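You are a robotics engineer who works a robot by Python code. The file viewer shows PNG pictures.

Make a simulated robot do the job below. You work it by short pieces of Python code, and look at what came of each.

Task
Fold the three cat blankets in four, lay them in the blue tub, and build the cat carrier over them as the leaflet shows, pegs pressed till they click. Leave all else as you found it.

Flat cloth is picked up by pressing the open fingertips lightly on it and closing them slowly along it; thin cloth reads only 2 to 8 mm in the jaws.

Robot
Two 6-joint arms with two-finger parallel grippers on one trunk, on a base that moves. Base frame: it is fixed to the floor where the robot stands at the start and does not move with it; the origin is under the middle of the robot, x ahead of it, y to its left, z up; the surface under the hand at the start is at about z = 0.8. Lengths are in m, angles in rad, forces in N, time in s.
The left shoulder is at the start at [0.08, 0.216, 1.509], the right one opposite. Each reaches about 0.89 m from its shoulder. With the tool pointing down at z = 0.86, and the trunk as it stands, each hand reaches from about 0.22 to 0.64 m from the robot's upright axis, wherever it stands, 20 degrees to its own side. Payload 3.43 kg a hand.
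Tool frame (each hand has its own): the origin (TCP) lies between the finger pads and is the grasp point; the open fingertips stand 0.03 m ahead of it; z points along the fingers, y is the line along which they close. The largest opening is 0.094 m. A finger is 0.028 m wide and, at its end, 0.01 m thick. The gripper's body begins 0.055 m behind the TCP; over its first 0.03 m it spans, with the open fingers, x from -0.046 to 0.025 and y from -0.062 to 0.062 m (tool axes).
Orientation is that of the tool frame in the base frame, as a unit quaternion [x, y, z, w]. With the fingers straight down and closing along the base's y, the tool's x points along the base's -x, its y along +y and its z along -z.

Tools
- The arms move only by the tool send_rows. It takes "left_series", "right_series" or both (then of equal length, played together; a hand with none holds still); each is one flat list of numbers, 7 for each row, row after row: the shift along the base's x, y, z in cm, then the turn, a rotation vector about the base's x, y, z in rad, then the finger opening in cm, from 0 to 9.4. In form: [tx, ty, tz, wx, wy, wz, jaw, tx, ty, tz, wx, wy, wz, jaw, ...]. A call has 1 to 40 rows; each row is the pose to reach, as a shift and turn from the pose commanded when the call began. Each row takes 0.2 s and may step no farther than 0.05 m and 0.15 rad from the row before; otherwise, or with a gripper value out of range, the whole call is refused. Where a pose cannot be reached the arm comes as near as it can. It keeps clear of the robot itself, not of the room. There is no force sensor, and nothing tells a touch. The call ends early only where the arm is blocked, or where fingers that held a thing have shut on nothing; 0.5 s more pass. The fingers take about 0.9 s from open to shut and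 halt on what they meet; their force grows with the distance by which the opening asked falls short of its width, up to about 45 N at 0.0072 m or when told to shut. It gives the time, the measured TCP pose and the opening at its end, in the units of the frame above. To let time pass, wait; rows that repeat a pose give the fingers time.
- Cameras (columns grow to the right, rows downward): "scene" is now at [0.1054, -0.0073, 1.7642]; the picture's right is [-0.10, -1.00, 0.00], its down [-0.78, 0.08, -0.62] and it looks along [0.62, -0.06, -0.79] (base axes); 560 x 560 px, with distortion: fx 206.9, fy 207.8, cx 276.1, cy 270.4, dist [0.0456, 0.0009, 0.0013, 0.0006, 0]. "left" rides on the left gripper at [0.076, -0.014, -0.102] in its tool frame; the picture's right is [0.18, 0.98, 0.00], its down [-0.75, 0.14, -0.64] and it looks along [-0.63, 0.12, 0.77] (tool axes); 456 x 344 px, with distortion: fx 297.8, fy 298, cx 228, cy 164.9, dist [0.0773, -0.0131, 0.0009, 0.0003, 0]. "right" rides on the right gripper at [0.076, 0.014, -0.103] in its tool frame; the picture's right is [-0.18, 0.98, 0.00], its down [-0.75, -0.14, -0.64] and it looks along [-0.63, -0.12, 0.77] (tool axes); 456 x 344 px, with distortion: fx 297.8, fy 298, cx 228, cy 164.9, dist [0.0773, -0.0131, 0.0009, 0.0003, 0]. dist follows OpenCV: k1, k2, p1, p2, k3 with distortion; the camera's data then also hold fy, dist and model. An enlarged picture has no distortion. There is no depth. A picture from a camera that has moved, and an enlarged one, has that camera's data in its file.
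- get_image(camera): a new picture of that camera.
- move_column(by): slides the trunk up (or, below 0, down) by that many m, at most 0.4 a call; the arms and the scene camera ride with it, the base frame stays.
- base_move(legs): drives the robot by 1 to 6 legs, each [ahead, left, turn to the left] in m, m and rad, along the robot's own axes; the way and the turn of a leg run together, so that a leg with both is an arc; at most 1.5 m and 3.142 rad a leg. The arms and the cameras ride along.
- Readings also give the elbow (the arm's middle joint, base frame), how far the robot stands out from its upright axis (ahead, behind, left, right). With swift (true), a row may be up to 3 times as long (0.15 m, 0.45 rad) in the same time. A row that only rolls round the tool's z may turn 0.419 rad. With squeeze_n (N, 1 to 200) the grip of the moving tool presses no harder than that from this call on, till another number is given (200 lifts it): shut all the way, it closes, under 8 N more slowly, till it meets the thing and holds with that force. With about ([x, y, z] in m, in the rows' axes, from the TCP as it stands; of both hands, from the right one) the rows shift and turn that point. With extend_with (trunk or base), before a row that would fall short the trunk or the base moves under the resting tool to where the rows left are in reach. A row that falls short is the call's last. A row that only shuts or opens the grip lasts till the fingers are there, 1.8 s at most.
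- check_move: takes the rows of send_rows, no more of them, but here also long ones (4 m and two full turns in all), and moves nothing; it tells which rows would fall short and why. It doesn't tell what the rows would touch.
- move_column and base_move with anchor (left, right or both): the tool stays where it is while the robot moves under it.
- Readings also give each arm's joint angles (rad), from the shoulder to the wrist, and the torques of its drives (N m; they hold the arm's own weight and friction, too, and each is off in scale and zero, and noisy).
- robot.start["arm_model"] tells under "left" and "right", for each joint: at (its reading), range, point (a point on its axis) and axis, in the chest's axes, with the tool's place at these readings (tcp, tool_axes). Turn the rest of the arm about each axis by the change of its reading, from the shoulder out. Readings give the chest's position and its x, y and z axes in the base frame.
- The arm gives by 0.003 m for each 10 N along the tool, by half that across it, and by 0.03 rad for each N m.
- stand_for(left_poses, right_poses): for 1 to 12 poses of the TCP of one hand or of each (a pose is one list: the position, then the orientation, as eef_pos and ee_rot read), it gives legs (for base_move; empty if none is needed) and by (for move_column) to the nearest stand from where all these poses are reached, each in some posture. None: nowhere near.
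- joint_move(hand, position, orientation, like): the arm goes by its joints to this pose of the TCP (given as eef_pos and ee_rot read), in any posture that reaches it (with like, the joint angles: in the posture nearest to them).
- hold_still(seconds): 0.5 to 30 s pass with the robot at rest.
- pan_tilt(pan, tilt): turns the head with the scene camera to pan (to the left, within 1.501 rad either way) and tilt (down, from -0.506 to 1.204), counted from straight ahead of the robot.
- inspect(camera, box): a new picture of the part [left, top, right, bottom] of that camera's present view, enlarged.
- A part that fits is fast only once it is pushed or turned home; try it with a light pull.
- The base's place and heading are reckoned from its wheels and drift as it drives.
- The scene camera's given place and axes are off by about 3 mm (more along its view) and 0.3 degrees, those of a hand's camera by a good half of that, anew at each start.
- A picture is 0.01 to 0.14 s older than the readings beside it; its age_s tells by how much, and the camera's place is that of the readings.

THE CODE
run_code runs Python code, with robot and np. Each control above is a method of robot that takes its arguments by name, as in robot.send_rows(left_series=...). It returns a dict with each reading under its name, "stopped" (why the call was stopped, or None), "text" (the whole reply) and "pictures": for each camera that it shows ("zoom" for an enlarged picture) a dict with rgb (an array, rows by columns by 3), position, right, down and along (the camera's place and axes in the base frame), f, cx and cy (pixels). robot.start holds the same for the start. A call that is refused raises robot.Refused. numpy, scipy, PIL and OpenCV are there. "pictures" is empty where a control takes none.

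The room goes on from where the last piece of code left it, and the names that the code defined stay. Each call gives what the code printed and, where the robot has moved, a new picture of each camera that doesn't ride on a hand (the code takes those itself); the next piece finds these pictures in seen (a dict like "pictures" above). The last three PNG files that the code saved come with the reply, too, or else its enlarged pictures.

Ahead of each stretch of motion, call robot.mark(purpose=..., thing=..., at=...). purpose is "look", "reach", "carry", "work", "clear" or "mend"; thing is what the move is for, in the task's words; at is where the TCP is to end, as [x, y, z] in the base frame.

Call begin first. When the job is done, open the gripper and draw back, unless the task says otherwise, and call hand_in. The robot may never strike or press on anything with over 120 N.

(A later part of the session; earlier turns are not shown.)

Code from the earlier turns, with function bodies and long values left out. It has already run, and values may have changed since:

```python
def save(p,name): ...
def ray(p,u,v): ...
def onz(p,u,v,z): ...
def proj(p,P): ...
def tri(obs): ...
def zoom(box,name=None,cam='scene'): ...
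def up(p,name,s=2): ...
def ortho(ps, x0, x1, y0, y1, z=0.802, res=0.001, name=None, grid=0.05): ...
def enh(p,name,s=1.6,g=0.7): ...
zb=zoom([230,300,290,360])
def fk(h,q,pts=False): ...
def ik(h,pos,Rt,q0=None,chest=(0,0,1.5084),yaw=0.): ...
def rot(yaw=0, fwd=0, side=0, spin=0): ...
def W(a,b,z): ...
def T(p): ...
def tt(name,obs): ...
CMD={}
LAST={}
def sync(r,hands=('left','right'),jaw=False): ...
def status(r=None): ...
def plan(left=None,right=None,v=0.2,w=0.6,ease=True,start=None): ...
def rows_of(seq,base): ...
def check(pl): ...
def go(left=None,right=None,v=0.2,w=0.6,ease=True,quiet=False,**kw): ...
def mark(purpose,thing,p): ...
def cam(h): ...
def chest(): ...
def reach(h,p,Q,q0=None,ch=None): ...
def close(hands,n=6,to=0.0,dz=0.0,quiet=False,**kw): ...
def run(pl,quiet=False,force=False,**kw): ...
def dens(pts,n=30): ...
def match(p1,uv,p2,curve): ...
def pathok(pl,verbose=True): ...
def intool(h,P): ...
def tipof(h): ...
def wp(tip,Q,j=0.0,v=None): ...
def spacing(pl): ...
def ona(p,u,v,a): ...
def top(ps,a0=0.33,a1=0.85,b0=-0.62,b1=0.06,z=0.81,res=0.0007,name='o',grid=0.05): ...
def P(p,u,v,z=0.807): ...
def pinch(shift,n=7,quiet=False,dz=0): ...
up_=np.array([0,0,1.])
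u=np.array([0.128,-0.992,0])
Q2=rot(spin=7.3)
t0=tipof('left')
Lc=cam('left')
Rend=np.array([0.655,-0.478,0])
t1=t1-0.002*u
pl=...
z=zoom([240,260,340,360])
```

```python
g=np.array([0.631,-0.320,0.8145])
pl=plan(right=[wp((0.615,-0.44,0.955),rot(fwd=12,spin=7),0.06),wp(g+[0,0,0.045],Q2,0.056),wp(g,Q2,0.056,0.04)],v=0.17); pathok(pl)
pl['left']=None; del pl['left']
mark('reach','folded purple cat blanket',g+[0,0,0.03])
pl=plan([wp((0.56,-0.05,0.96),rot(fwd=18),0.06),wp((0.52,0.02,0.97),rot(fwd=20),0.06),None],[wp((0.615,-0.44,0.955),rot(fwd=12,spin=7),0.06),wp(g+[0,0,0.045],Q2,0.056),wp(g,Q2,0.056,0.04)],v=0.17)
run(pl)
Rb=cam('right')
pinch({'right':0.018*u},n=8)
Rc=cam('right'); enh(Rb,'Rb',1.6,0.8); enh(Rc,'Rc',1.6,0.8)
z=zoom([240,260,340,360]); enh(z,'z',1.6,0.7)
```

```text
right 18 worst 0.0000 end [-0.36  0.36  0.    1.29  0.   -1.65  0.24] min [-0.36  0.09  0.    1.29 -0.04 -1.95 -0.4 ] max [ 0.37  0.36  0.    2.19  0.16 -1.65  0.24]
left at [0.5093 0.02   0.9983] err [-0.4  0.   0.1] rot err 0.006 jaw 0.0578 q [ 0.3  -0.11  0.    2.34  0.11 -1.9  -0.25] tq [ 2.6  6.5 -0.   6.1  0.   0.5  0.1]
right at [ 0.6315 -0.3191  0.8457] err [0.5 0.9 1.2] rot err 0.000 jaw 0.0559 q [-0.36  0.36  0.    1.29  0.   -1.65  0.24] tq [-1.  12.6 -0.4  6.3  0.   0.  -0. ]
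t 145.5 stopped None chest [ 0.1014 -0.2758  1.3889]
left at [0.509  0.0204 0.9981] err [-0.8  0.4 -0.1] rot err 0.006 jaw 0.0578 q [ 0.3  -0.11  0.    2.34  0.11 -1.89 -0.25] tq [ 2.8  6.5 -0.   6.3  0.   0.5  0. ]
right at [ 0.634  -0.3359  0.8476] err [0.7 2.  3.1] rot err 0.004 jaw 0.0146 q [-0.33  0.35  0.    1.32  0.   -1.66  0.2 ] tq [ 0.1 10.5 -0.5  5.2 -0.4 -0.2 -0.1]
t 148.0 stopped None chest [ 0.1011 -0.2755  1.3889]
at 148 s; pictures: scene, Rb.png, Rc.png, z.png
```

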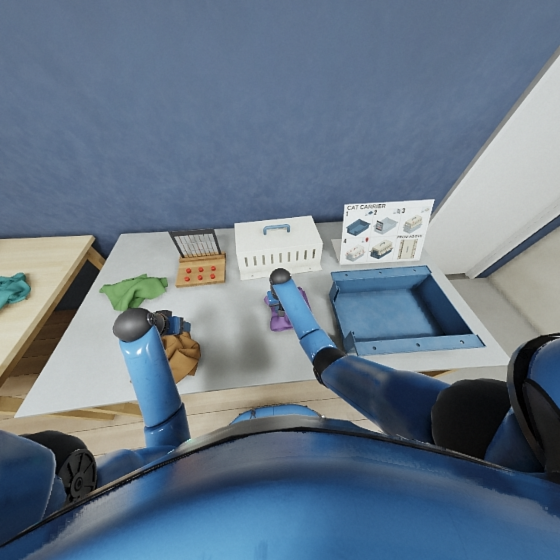

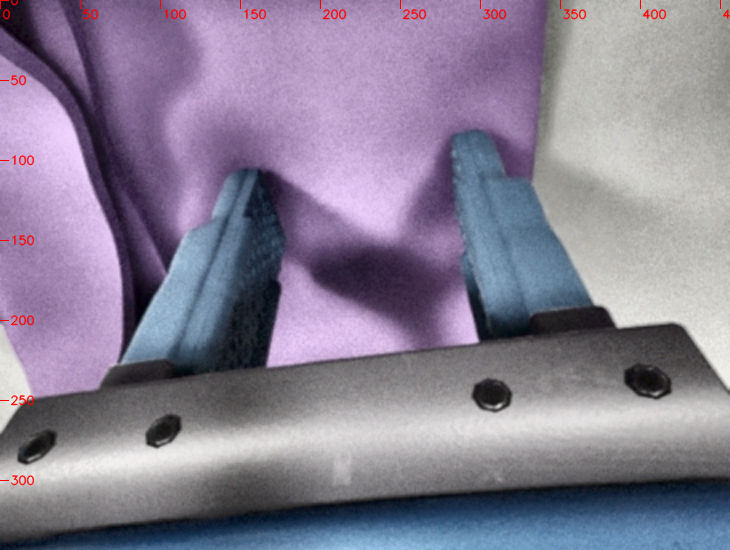

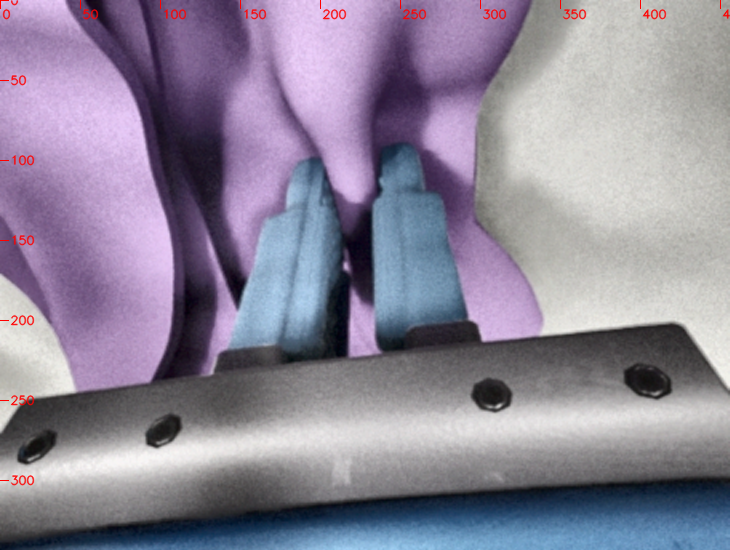

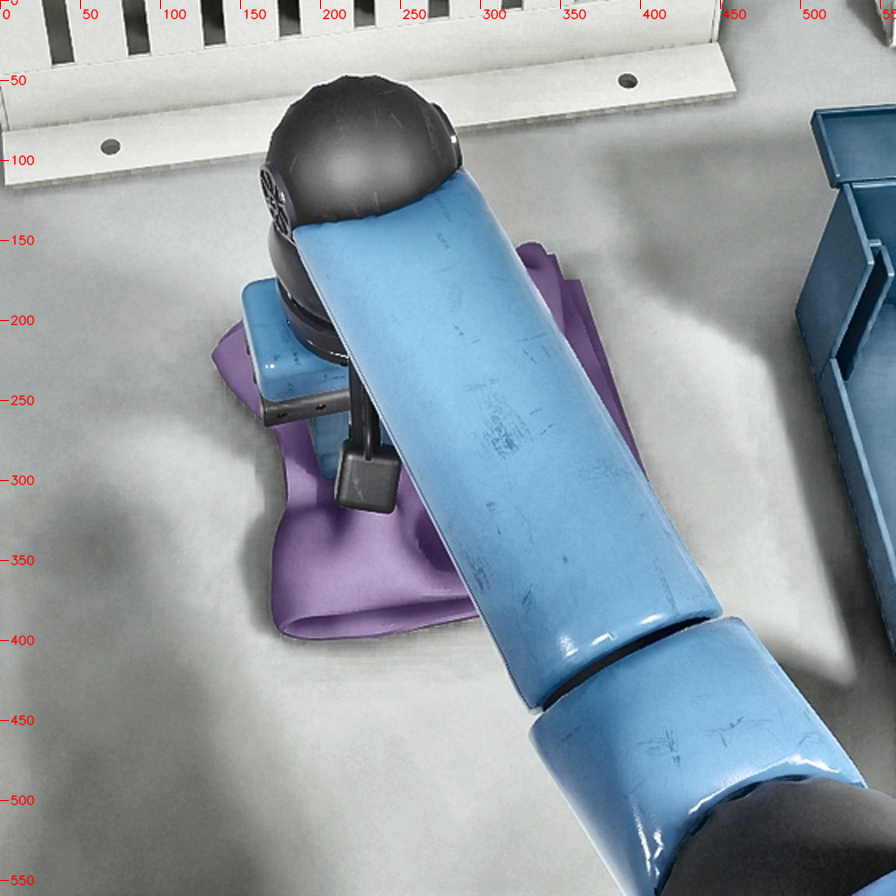

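```python
def column(by,anchor=None):
    r=robot.move_column(by=by,**({'anchor':anchor} if anchor else {})); 
    dz=r['chest position'][2]-LAST['r']['chest position'][2]; LAST['r']=r
    for h in ('left','right'):
        if anchor not in (h,'both'): CMD[h][0]=CMD[h][0]+[0,0,dz]
    status(r); return r
mark('carry','folded purple cat blanket',(0.565,-0.76,0.86))
column(0.119)
go(right=[wp((0.62,-0.38,1.06),rot(fwd=8,spin=3))],v=0.15)
Rc=cam('right'); enh(Rc,'Rc',1.6,0.8)
z=zoom([235,255,335,355]); enh(z,'z',1.6,0.7)
```

```text
left at [0.5098 0.0202 1.1164] err [0.1 0.2 0.1] rot err 0.006 jaw 0.0578 q [ 0.3  -0.11  0.    2.34  0.11 -1.9  -0.25] tq [ 2.9  6.7 -0.1  6.5  0.   0.5  0.1]
right at [ 0.6337 -0.3377  0.963 ] err [0.4 0.1 0.4] rot err 0.006 jaw 0.0143 q [-0.33  0.35  0.    1.31 -0.   -1.66  0.2 ] tq [-1.  13.5 -0.4  7.5  0.1 -0.1 -0.1]
t 150.0 stopped None chest [ 0.102  -0.2759  1.507 ]
left at [0.5099 0.0202 1.1169] err [0.2 0.2 0.6] rot err 0.006 jaw 0.0578 q [ 0.3  -0.11  0.    2.34  0.11 -1.9  -0.25] tq [ 2.6  6.4 -0.   6.3  0.   0.5  0. ]
right at [ 0.6159 -0.38    1.091 ] err [ 0.  -0.   1.3] rot err 0.001 jaw 0.0143 q [-0.27  0.26  0.    1.84 -0.04 -1.97  0.2 ] tq [-1.3 12.5 -0.5  6.9 -0.   0.1  0.1]
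t 152.2 stopped None chest [ 0.102  -0.2759  1.507 ]
at 153 s; pictures: scene, Rc.png, z.png
```

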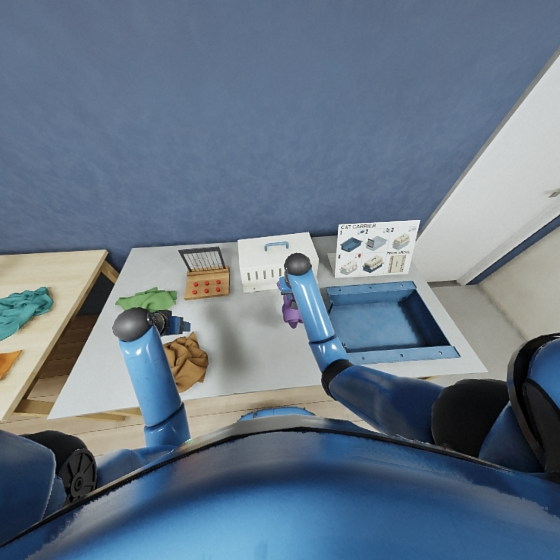

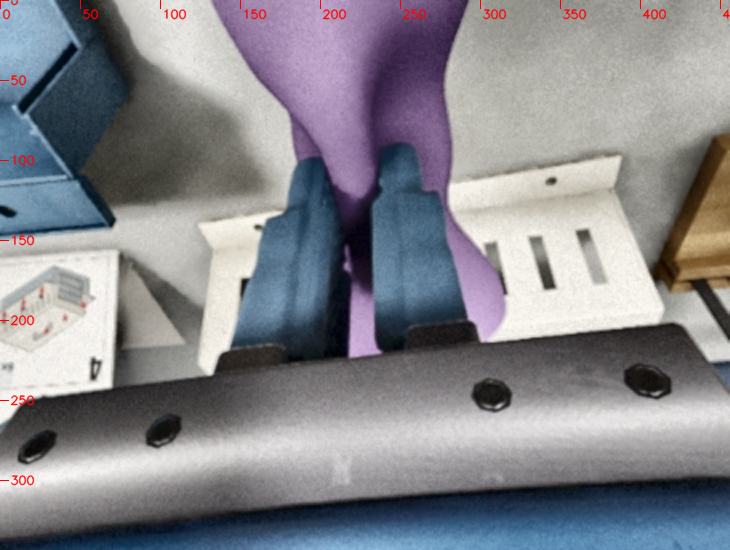

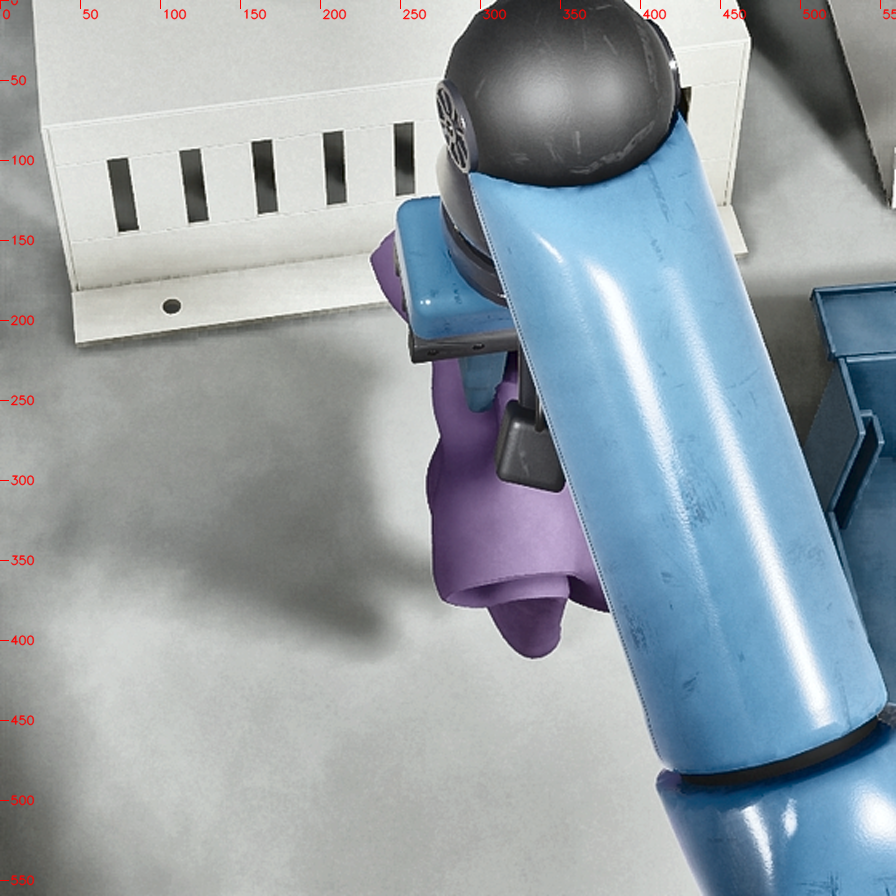

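```python
for a_ in (0.51,0.53,0.55,0.57): print(a_,ona(z,335,410,a_),ona(z,290,378,a_))
Lc=cam('left'); enh(Lc,'Lc',1.6,0.8)
for tp,Q in (((0.565,-0.60,1.11),rot(fwd=22)),((0.565,-0.60,1.11),rot(fwd=15,side=-20)),((0.565,-0.86,1.09),rot(fwd=8,side=-15)),((0.565,-0.86,0.95),rot(side=-15)),((0.565,-0.76,0.83),rot(side=-15))):
    q,e=reach('right',wp(tp,Q)[0],Q); print(tp,np.round(q,2),'%.3f'%e)
```

```text
0.51 [ 0.51   -0.3818  1.02  ] [ 0.51   -0.3492  1.0775]
0.53 [ 0.53   -0.3883  0.971 ] [ 0.53   -0.3536  1.0322]
0.55 [ 0.55   -0.3949  0.922 ] [ 0.55   -0.3579  0.987 ]
0.57 [ 0.57   -0.4014  0.8729] [ 0.57   -0.3623  0.9417]
(0.565, -0.6, 1.11) [ 0.35  0.04  0.    2.25  0.14 -1.92 -0.28] 0.000
(0.565, -0.6, 1.11) [ 0.1   0.05  0.    2.22 -0.33 -1.94 -0.32] 0.000
(0.565, -0.86, 1.09) [ 0.72  0.4   0.    1.7  -0.1  -1.82 -0.78] 0.000
(0.565, -0.86, 0.95) [ 0.68  0.39  0.    1.27 -0.2  -1.49 -0.68] 0.000
(0.565, -0.76, 0.83) [ 0.5   0.28  0.    1.05 -0.25 -1.21 -0.42] 0.000
at 155 s; pictures: Lc.png
```

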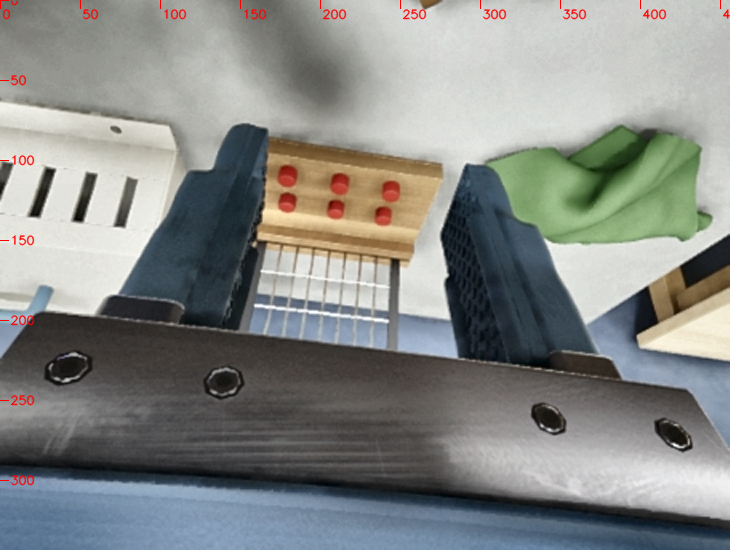

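```python
pl=plan(right=[wp((0.60,-0.50,1.12),rot(fwd=18,side=-8)),wp((0.575,-0.70,1.115),rot(fwd=16,side=-12)),wp((0.565,-0.85,1.04),rot(fwd=0,side=-15))],v=0.16); pathok(pl)
run(pl)
Rc=cam('right'); enh(Rc,'Rc',1.6,0.8)
z=zoom([330,255,470,395]); enh(z,'z',1.8,0.7)
```

```text
right 18 worst 0.0046 end [ 0.66  0.4   0.    1.54 -0.21 -1.77 -0.72] min [-0.26  0.12  0.    1.54 -0.21 -2.01 -0.72] max [ 0.66  0.4   0.    2.19 -0.05 -1.77  0.19]
Traceback (most recent call last):
  File "code63", line 3, in <module>
    run(pl)
    ~~~^^^^
  File "code25", line 10, in run
    raise RuntimeError('NOT RUN (%d rows): '%N+c['text'])
RuntimeError: NOT RUN (18 rows): right hand would fall short: row 3, 4 (row 3: joint 5 at its end (1 is at the shoulder); short by 0.012 m and 0.017 rad; another posture of the arm reaches the last pose; with extend_with the robot looks for a place from which the rows are in reach)
at 155 s; pictures: scene
```

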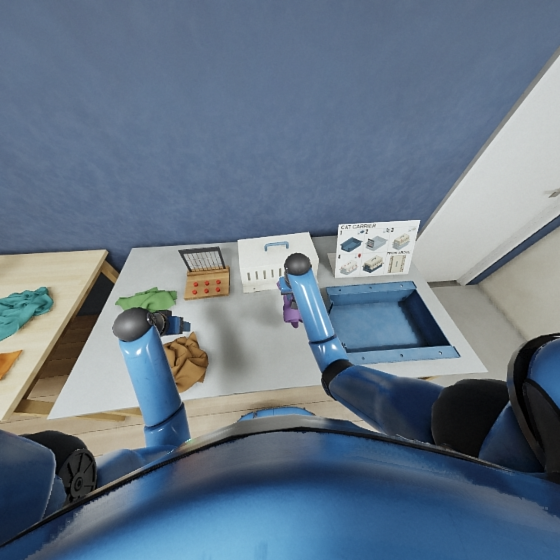

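```python
pl=plan(right=[wp((0.62,-0.42,1.085),rot(fwd=17,side=-2)),wp((0.60,-0.52,1.12),rot(fwd=21,side=-8)),wp((0.575,-0.70,1.115),rot(fwd=16,side=-12)),wp((0.565,-0.85,1.04),rot(fwd=0,side=-15))],v=0.16); pathok(pl)
run(pl)
Rc=cam('right'); enh(Rc,'Rc',1.6,0.8)
z=zoom([330,255,470,395]); enh(z,'z',1.8,0.7)
```

```text
right 18 worst 0.0000 end [ 0.66  0.4   0.    1.54 -0.21 -1.77 -0.72] min [-0.26  0.1   0.    1.54 -0.21 -1.95 -0.72] max [ 0.66  0.4   0.    2.21 -0.05 -1.77  0.19]
left at [0.5098 0.0201 1.1169] err [0.1 0.1 0.6] rot err 0.006 jaw 0.0578 q [ 0.3  -0.11  0.    2.34  0.11 -1.9  -0.25] tq [ 2.6  6.7 -0.2  6.1  0.   0.5  0. ]
right at [ 0.5649 -0.8426  1.0701] err [-0.1 -0.4  1.1] rot err 0.005 jaw 0.0138 q [ 0.66  0.4   0.    1.54 -0.21 -1.78 -0.72] tq [-1.4 14.9 -0.4  7.4 -0.4  0.2  0. ]
t 158.9 stopped None chest [ 0.102  -0.2762  1.507 ]
at 160 s; pictures: scene, Rc.png, z.png
```

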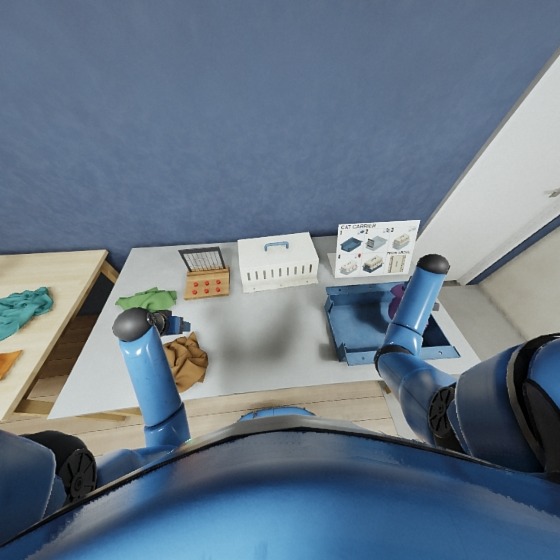

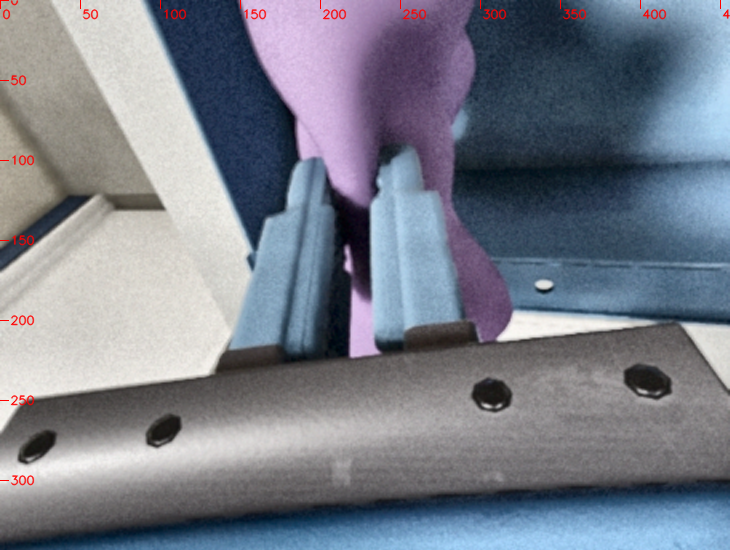

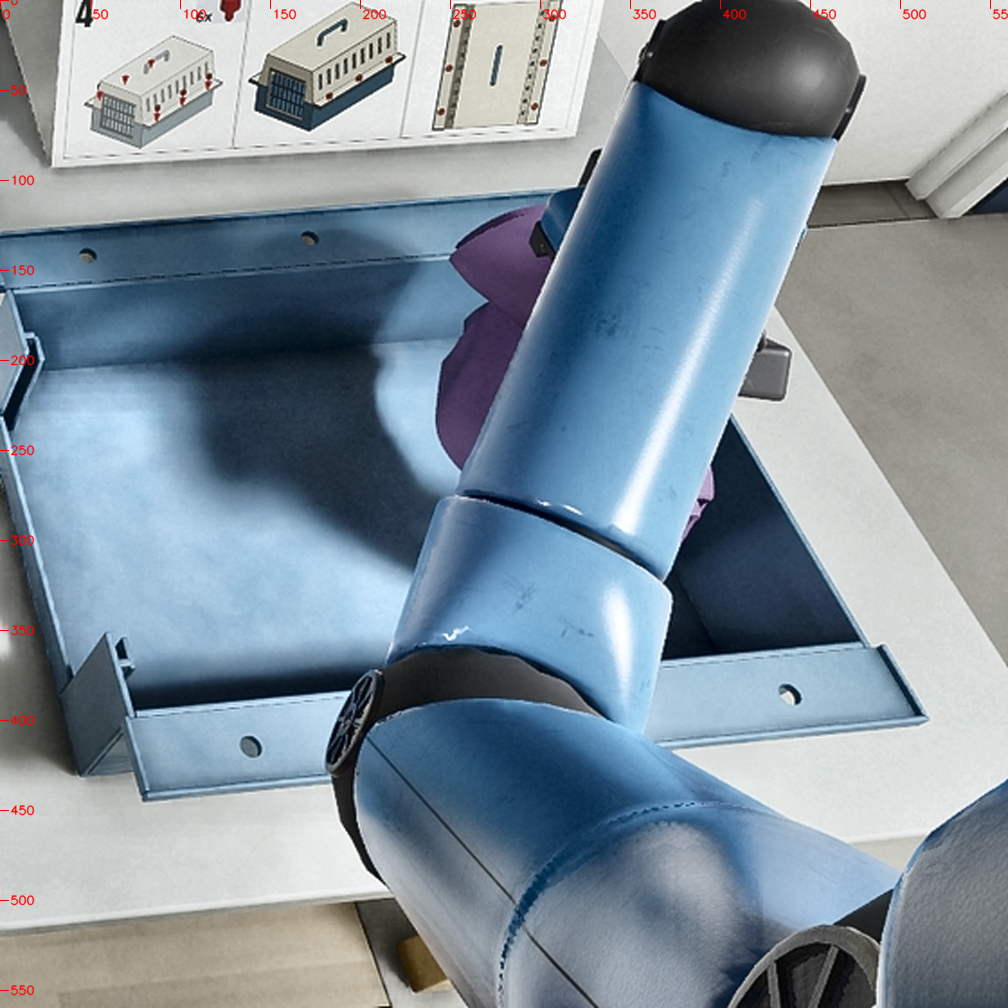

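```python
def onb(p,u,v,b):
    o,d=ray(p,u,v); o=T(o); d=T(d); return o+d*(b-o[1])/d[1]
for uv in [(250,143),(272,168),(258,180),(243,215),(243,240),(256,260),(395,275),(380,300)]:
    print(uv,[onb(z,*uv,b_) for b_ in (-0.82,-0.85,-0.88)])
z=zoom([380,275,440,335]); enh(z,'z',1.6,0.6)
```

```text
(250, 143) [array([ 0.6514, -0.82  ,  0.9965]), array([ 0.6762, -0.85  ,  0.9537]), array([ 0.701 , -0.88  ,  0.9108])]
(272, 168) [array([ 0.612 , -0.82  ,  1.0101]), array([ 0.6346, -0.85  ,  0.968 ]), array([ 0.6573, -0.88  ,  0.9259])]
(258, 180) [array([ 0.6153, -0.82  ,  0.9802]), array([ 0.6381, -0.85  ,  0.9365]), array([ 0.6609, -0.88  ,  0.8927])]
(243, 215) [array([ 0.6014, -0.82  ,  0.9284]), array([ 0.6235, -0.85  ,  0.8818]), array([ 0.6455, -0.88  ,  0.8351])]
(243, 240) [array([ 0.5814, -0.82  ,  0.9082]), array([ 0.6023, -0.85  ,  0.8605]), array([ 0.6232, -0.88  ,  0.8127])]
(256, 260) [array([ 0.5546, -0.82  ,  0.9146]), array([ 0.574 , -0.85  ,  0.8672]), array([ 0.5934, -0.88  ,  0.8197])]
(395, 275) [array([ 0.4586, -0.82  ,  1.0899]), array([ 0.4727, -0.85  ,  1.0522]), array([ 0.4867, -0.88  ,  1.0146])]
(380, 300) [array([ 0.4497, -0.82  ,  1.0582]), array([ 0.4633, -0.85  ,  1.0188]), array([ 0.4768, -0.88  ,  0.9794])]
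at 160 s; pictures: z.png
```

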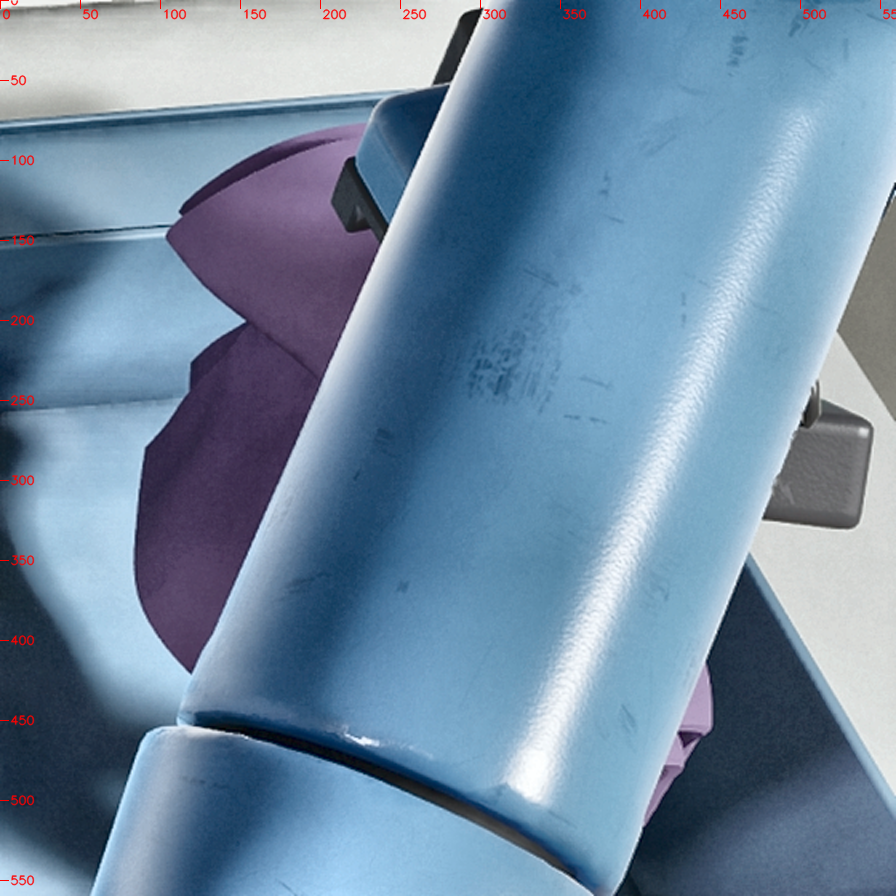

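```python
pl=plan(right=[wp((0.57,-0.905,0.99),rot(side=-22)),wp((0.57,-0.885,0.945),rot(side=-22)),wp((0.57,-0.83,0.89),rot(side=-20)),wp((0.57,-0.775,0.845),rot(side=-12)),wp((0.57,-0.76,0.828),rot(side=-8),0,0.06)],v=0.1); pathok(pl)
run(pl)
Rc=cam('right'); enh(Rc,'Rc',1.6,0.8)
mark('clear','folded purple cat blanket',(0.55,-0.55,1.05))
pl=plan(right=[wp((0.57,-0.742,0.830),rot(side=-6),0.055,0.05),wp((0.57,-0.735,0.88),rot(side=-4),0.06,0.1),wp((0.56,-0.70,0.98),rot(fwd=5),0.06),wp((0.54,-0.50,1.0),rot(fwd=10),0.06)],v=0.2); pathok(pl)
run(pl)
z=zoom([340,270,460,390]); enh(z,'z',1.8,0.7); top(z,0.38,0.76,-1.02,-0.55,z=0.82,res=0.0005);
```

```text
right 18 worst 0.0000 end [ 0.55  0.34  0.    0.97 -0.13 -1.24 -0.51] min [ 0.54  0.32  0.    0.97 -0.3  -1.75 -0.73] max [ 0.7   0.44  0.    1.52 -0.13 -1.24 -0.5 ]
left at [0.509  0.0205 1.117 ] err [-0.8  0.5  0.7] rot err 0.006 jaw 0.0578 q [ 0.3  -0.11  0.    2.34  0.11 -1.9  -0.25] tq [ 2.6  6.3 -0.   6.   0.   0.5  0. ]
right at [ 0.5701 -0.7571  0.8624] err [ 0.1 -1.3  4.7] rot err 0.007 jaw 0.0135 q [ 0.55  0.34  0.    0.99 -0.13 -1.25 -0.51] tq [-1.6  9.8 -0.8  4.3  0.7 -0.1 -0.1]
t 163.6 stopped None chest [ 0.1007 -0.2754  1.5071]
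right 16 worst 0.0000 end [ 0.03 -0.07  0.    2.04  0.01 -1.79 -0.03] min [ 0.03 -0.07  0.    0.96 -0.12 -1.82 -0.54] max [ 0.55  0.35  0.    2.04  0.05 -1.24 -0.03]
left at [0.5098 0.0202 1.117 ] err [0.1 0.2 0.7] rot err 0.006 jaw 0.0578 q [ 0.3  -0.11  0.    2.34  0.11 -1.9  -0.25] tq [ 2.9  6.4 -0.2  6.1  0.   0.6  0. ]
right at [ 0.5347 -0.4996  1.031 ] err [-0.1  0.4  1.5] rot err 0.005 jaw 0.0586 q [ 0.03 -0.07  0.    2.05  0.   -1.8  -0.02] tq [-0.5  7.  -0.8  6.9  0.1  0.1 -0.1]
t 167.2 stopped None chest [ 0.1018 -0.276   1.507 ]
at 167 s; pictures: scene, Rc.png, z.png, o.png
```

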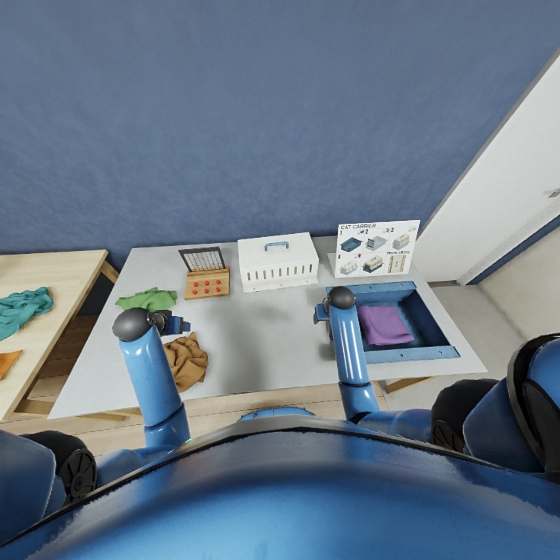

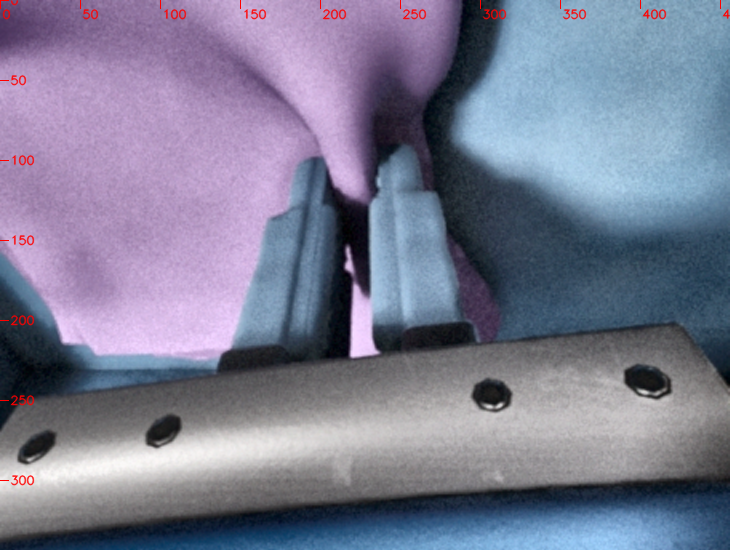

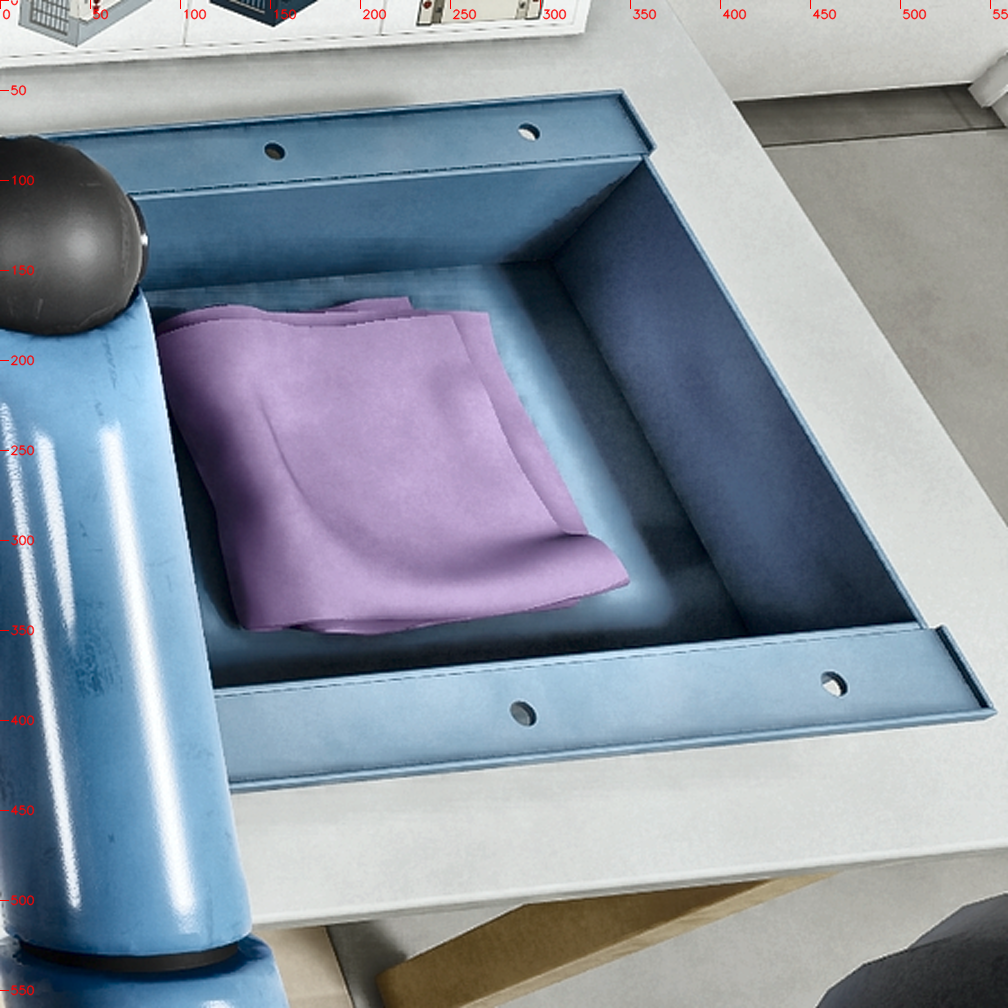

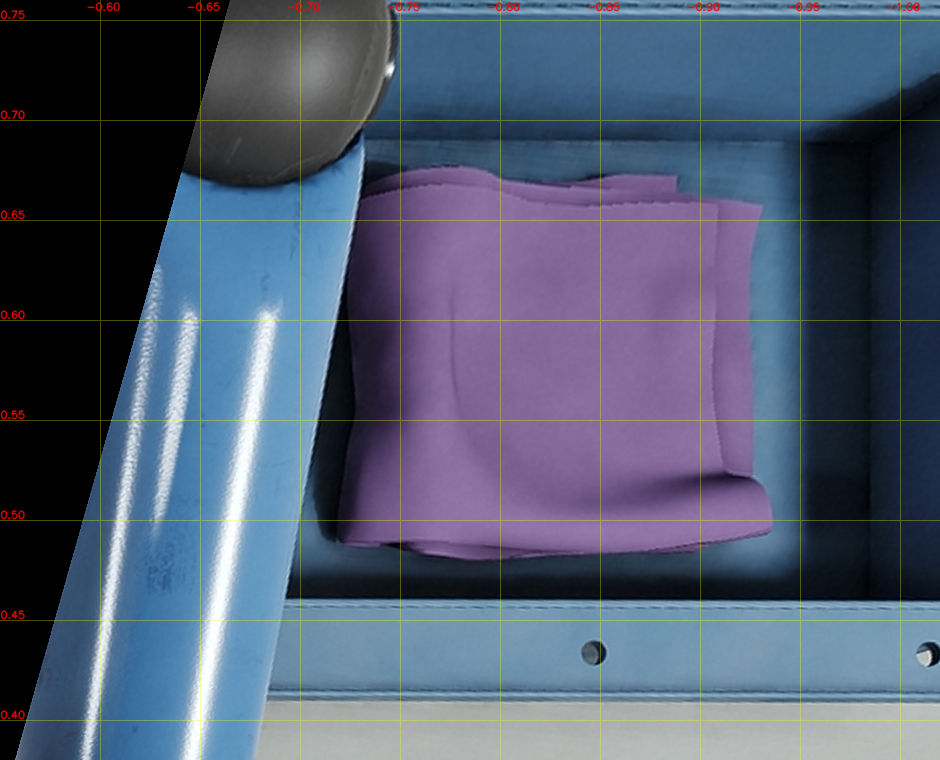

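```python
z1=zoom([375,295,415,335]); enh(z1,'z1',1.6,0.8)
z2=zoom([355,315,420,355]); enh(z2,'z2',1.6,0.8)
zb1=zoom([140,325,215,400]); enh(zb1,'b',1.6,0.7)
```

```text
at 167 s; pictures: z1.png, z2.png, b.png
```

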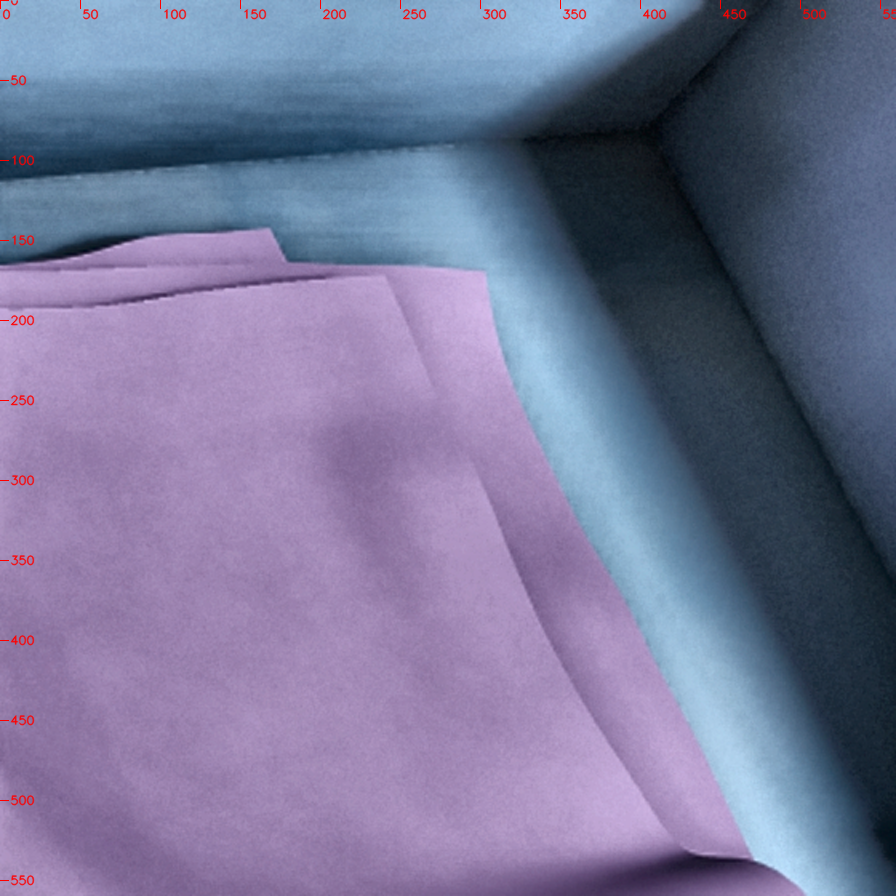

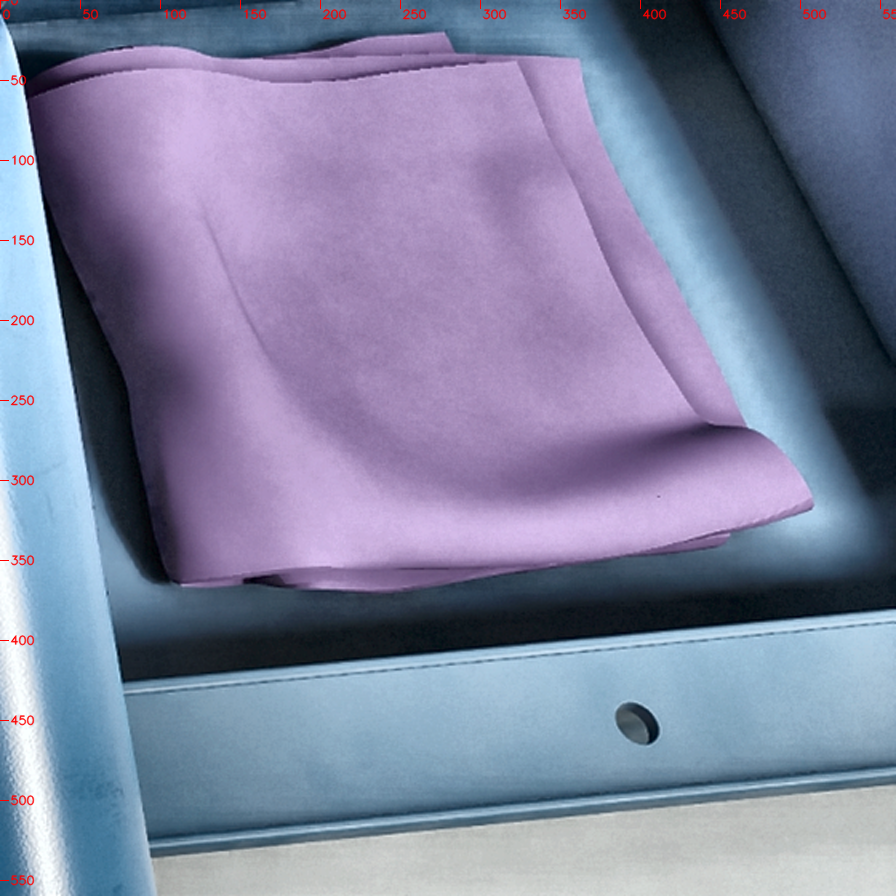

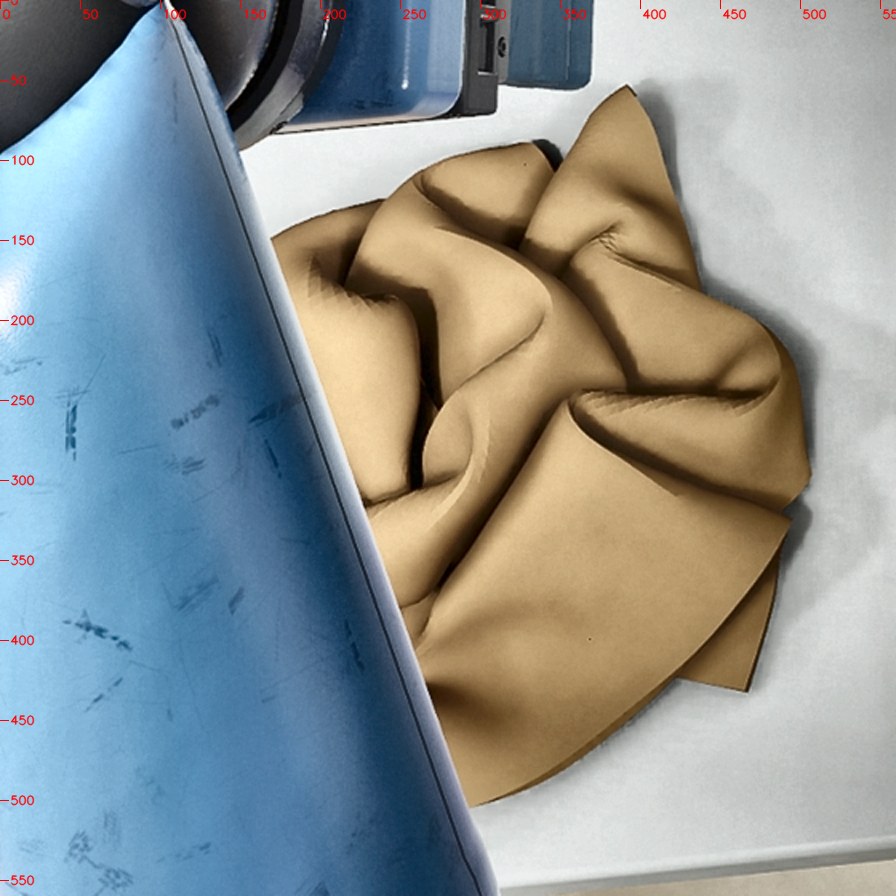

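```python
C=T(tt('C',[(zb,472,455),(zb1,467,432)]))
tt('B',[(zb,502,347),(zb1,493,323)]); tt('D',[(zb,362,43),(zb1,392,53)]); tt('fl',[(zb,425,440),(zb1,422,424)])
for uv in [(467,432),(422,424),(485,345),(460,380)]: print(uv,P(zb1,*uv,0.8065))
pl=plan([wp((0.40,0.20,1.06),rot(fwd=28),0.05)],[wp((0.41,-0.03,1.05),rot(spin=45,side=25,fwd=10),0.035)],v=0.22); pathok(pl); check(pl)
```

```text
C T [ 0.409  -0.0012  0.8062] [0.0014, 0.0014]
B T [ 0.4586 -0.014   0.8213] [0.0001, 0.0001]
D T [0.6235 0.0654 0.8223] [0.0013, 0.0013]
fl T [0.4139 0.022  0.8114] [0.0011, 0.0011]
(467, 432) [ 0.4076 -0.0018  0.8065]
(422, 424) [0.4139 0.0231 0.8065]
(485, 345) [ 0.4512 -0.0066  0.8065]
(460, 380) [0.4343 0.0051 0.8065]
left 13 worst 0.0000 end [ 1.17 -0.14  0.    2.22  0.47 -1.85 -0.99] min [ 0.32 -0.2   0.    2.22  0.11 -1.89 -0.99] max [ 1.17 -0.12  0.    2.37  0.47 -1.83 -0.26]
right 13 worst 0.0000 end [-1.09  0.19  0.    1.82  0.04 -1.54  0.36] min [-1.09 -0.14  0.    1.82  0.01 -1.79 -0.01] max [ 0.    0.19  0.    2.14  0.05 -1.54  0.36]
13 rows; check: right hand would fall short: row 11, 12, 13 (row 11: the arm would meet the robot's body; short by 0.026 m and 0.052 rad; no clear posture reaches the last pose from here; it does with the base 0.0 m ahead and 0.1 to the left; it does with the tool turned by [0.035, 0.227, 0.105] rad about the base axes; with extend_with the robot looks for a place from which the rows are in reach)
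at 167 s; pictures: scene
```

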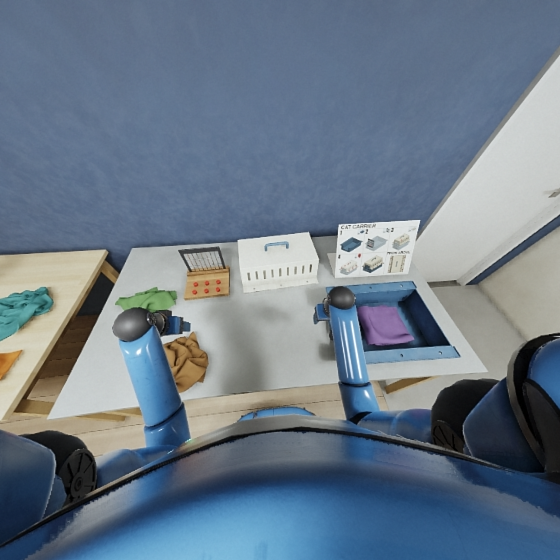

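```python
def base(legs):
    r0=LAST['r']; r=robot.base_move(legs=legs); 
    r=robot.hold_still(seconds=0.5); LAST['r']=r; sync(r); status(r); print(r['robot x, y, heading'],chest()); return r
mark('reach','brown cat blanket',(0.42,0.01,0.84))
base([[0,0.28,0]])
zb2=zoom([222,310,302,390]); enh(zb2,'b',2,0.7)
```

```text
left at [0.5103 0.2973 1.117 ] err [0. 0. 0.] rot err 0.000 jaw 0.0578 q [ 0.3  -0.11  0.    2.34  0.11 -1.9  -0.25] tq [2.8 6.6 0.1 6.  0.  0.5 0. ]
right at [ 0.5355 -0.2229  1.0305] err [0. 0. 0.] rot err 0.000 jaw 0.0586 q [ 0.03 -0.07  0.    2.04  0.01 -1.8  -0.02] tq [-1.4  7.1 -0.6  6.8 -0.   0.2 -0. ]
t 170.1 stopped None chest [0.1026 0.0006 1.507 ]
[0.1025, -0.0125, -0.134] (array([0.1026, 0.0006, 1.507 ]), np.float64(0.00259820879579159))
at 170 s; pictures: scene, b.png
```

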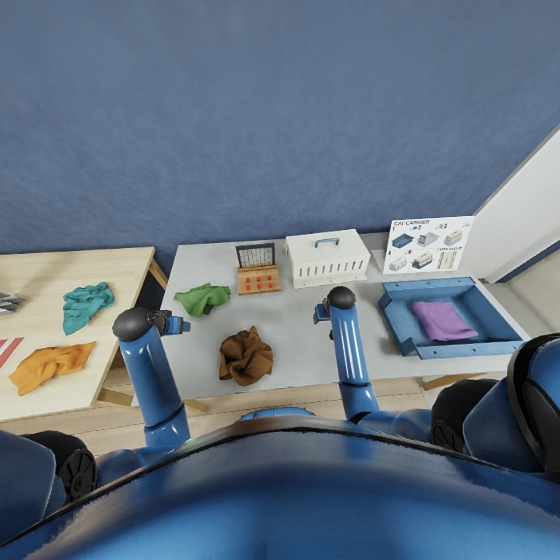

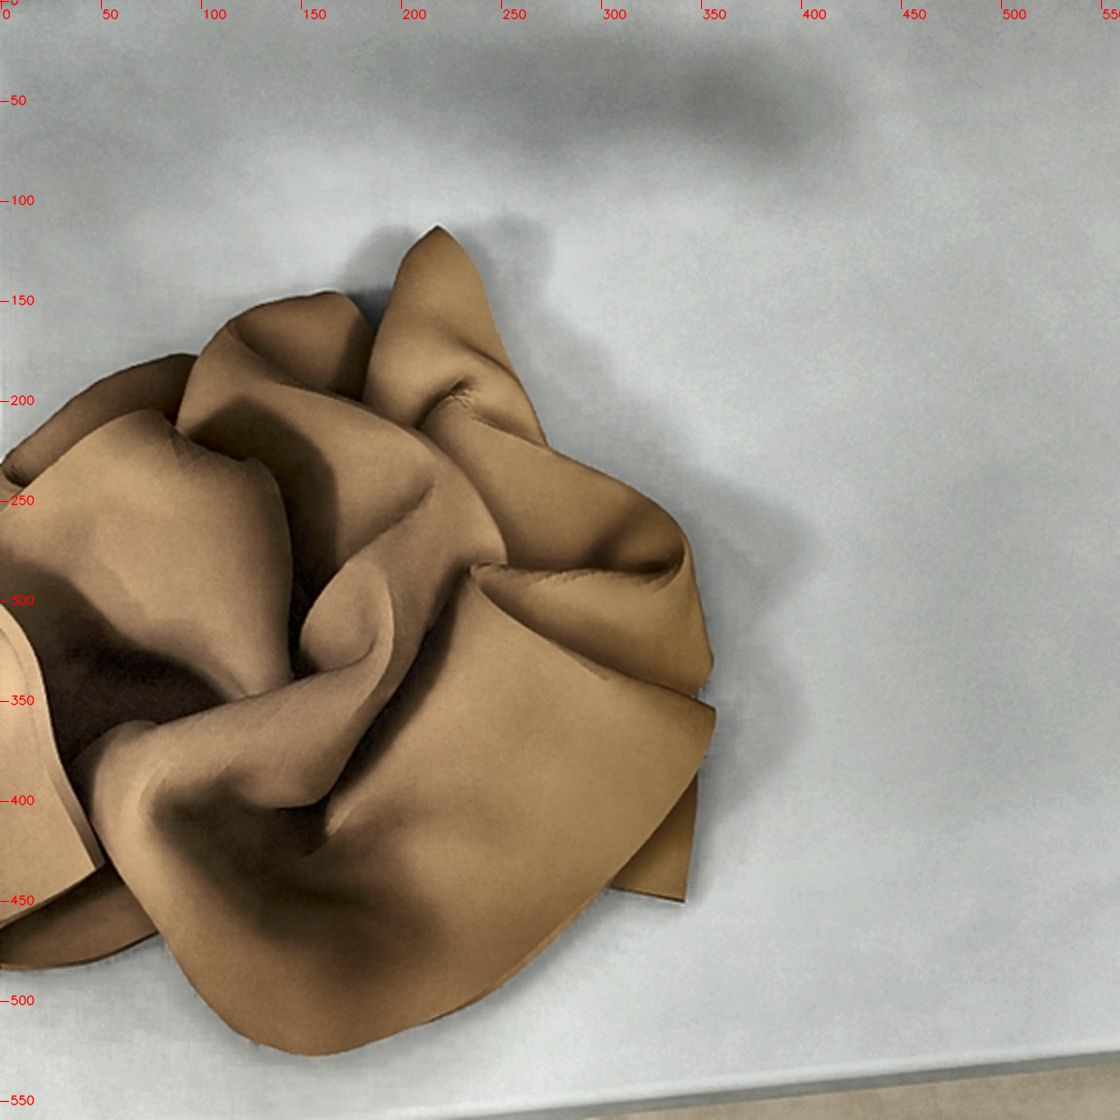

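```python
zb2=zoom([210,320,280,390])
pl=plan([wp((0.405,0.19,0.90),rot(fwd=15),0.05)],[wp((0.405,-0.025,0.88),rot(spin=45,side=12,fwd=8),0.035)],v=0.2); pathok(pl)
run(pl)
Lc=cam('left'); Rc=cam('right'); enh(Lc,'Lc',2,0.7); enh(Rc,'Rc',2,0.7); enh(zb2,'b',1.8,0.7)
```

```text
left 9 worst 0.0000 end [-0.16 -0.53  0.    2.06 -0.04 -1.28  0.17] min [-0.16 -0.53  0.    2.06 -0.04 -1.87 -0.25] max [ 0.29 -0.13  0.    2.34  0.11 -1.28  0.17]
right 9 worst 0.0000 end [-0.64 -0.32  0.    1.87  0.08 -1.31 -0.14] min [-0.64 -0.33  0.    1.87  0.01 -1.78 -0.14] max [ 0.01 -0.09  0.    2.05  0.08 -1.31 -0.03]
left at [0.3973 0.1897 0.9287] err [ 0.1 -0.3 -0.3] rot err 0.005 jaw 0.0497 q [-0.17 -0.53  0.    2.06 -0.04 -1.27  0.17] tq [ 3.2 -0.3 -0.1  7.1 -0.   0.3  0. ]
right at [ 0.4005 -0.0314  0.9091] err [-0.3 -0.2  0. ] rot err 0.006 jaw 0.0356 q [-0.64 -0.32  0.    1.87  0.08 -1.31 -0.13] tq [-0.8  3.6 -0.5  7.2  0.2  0.2 -0.2]
t 172.5 stopped None chest [0.1025 0.0005 1.507 ]
at 173 s; pictures: scene, Lc.png, Rc.png, b.png
```

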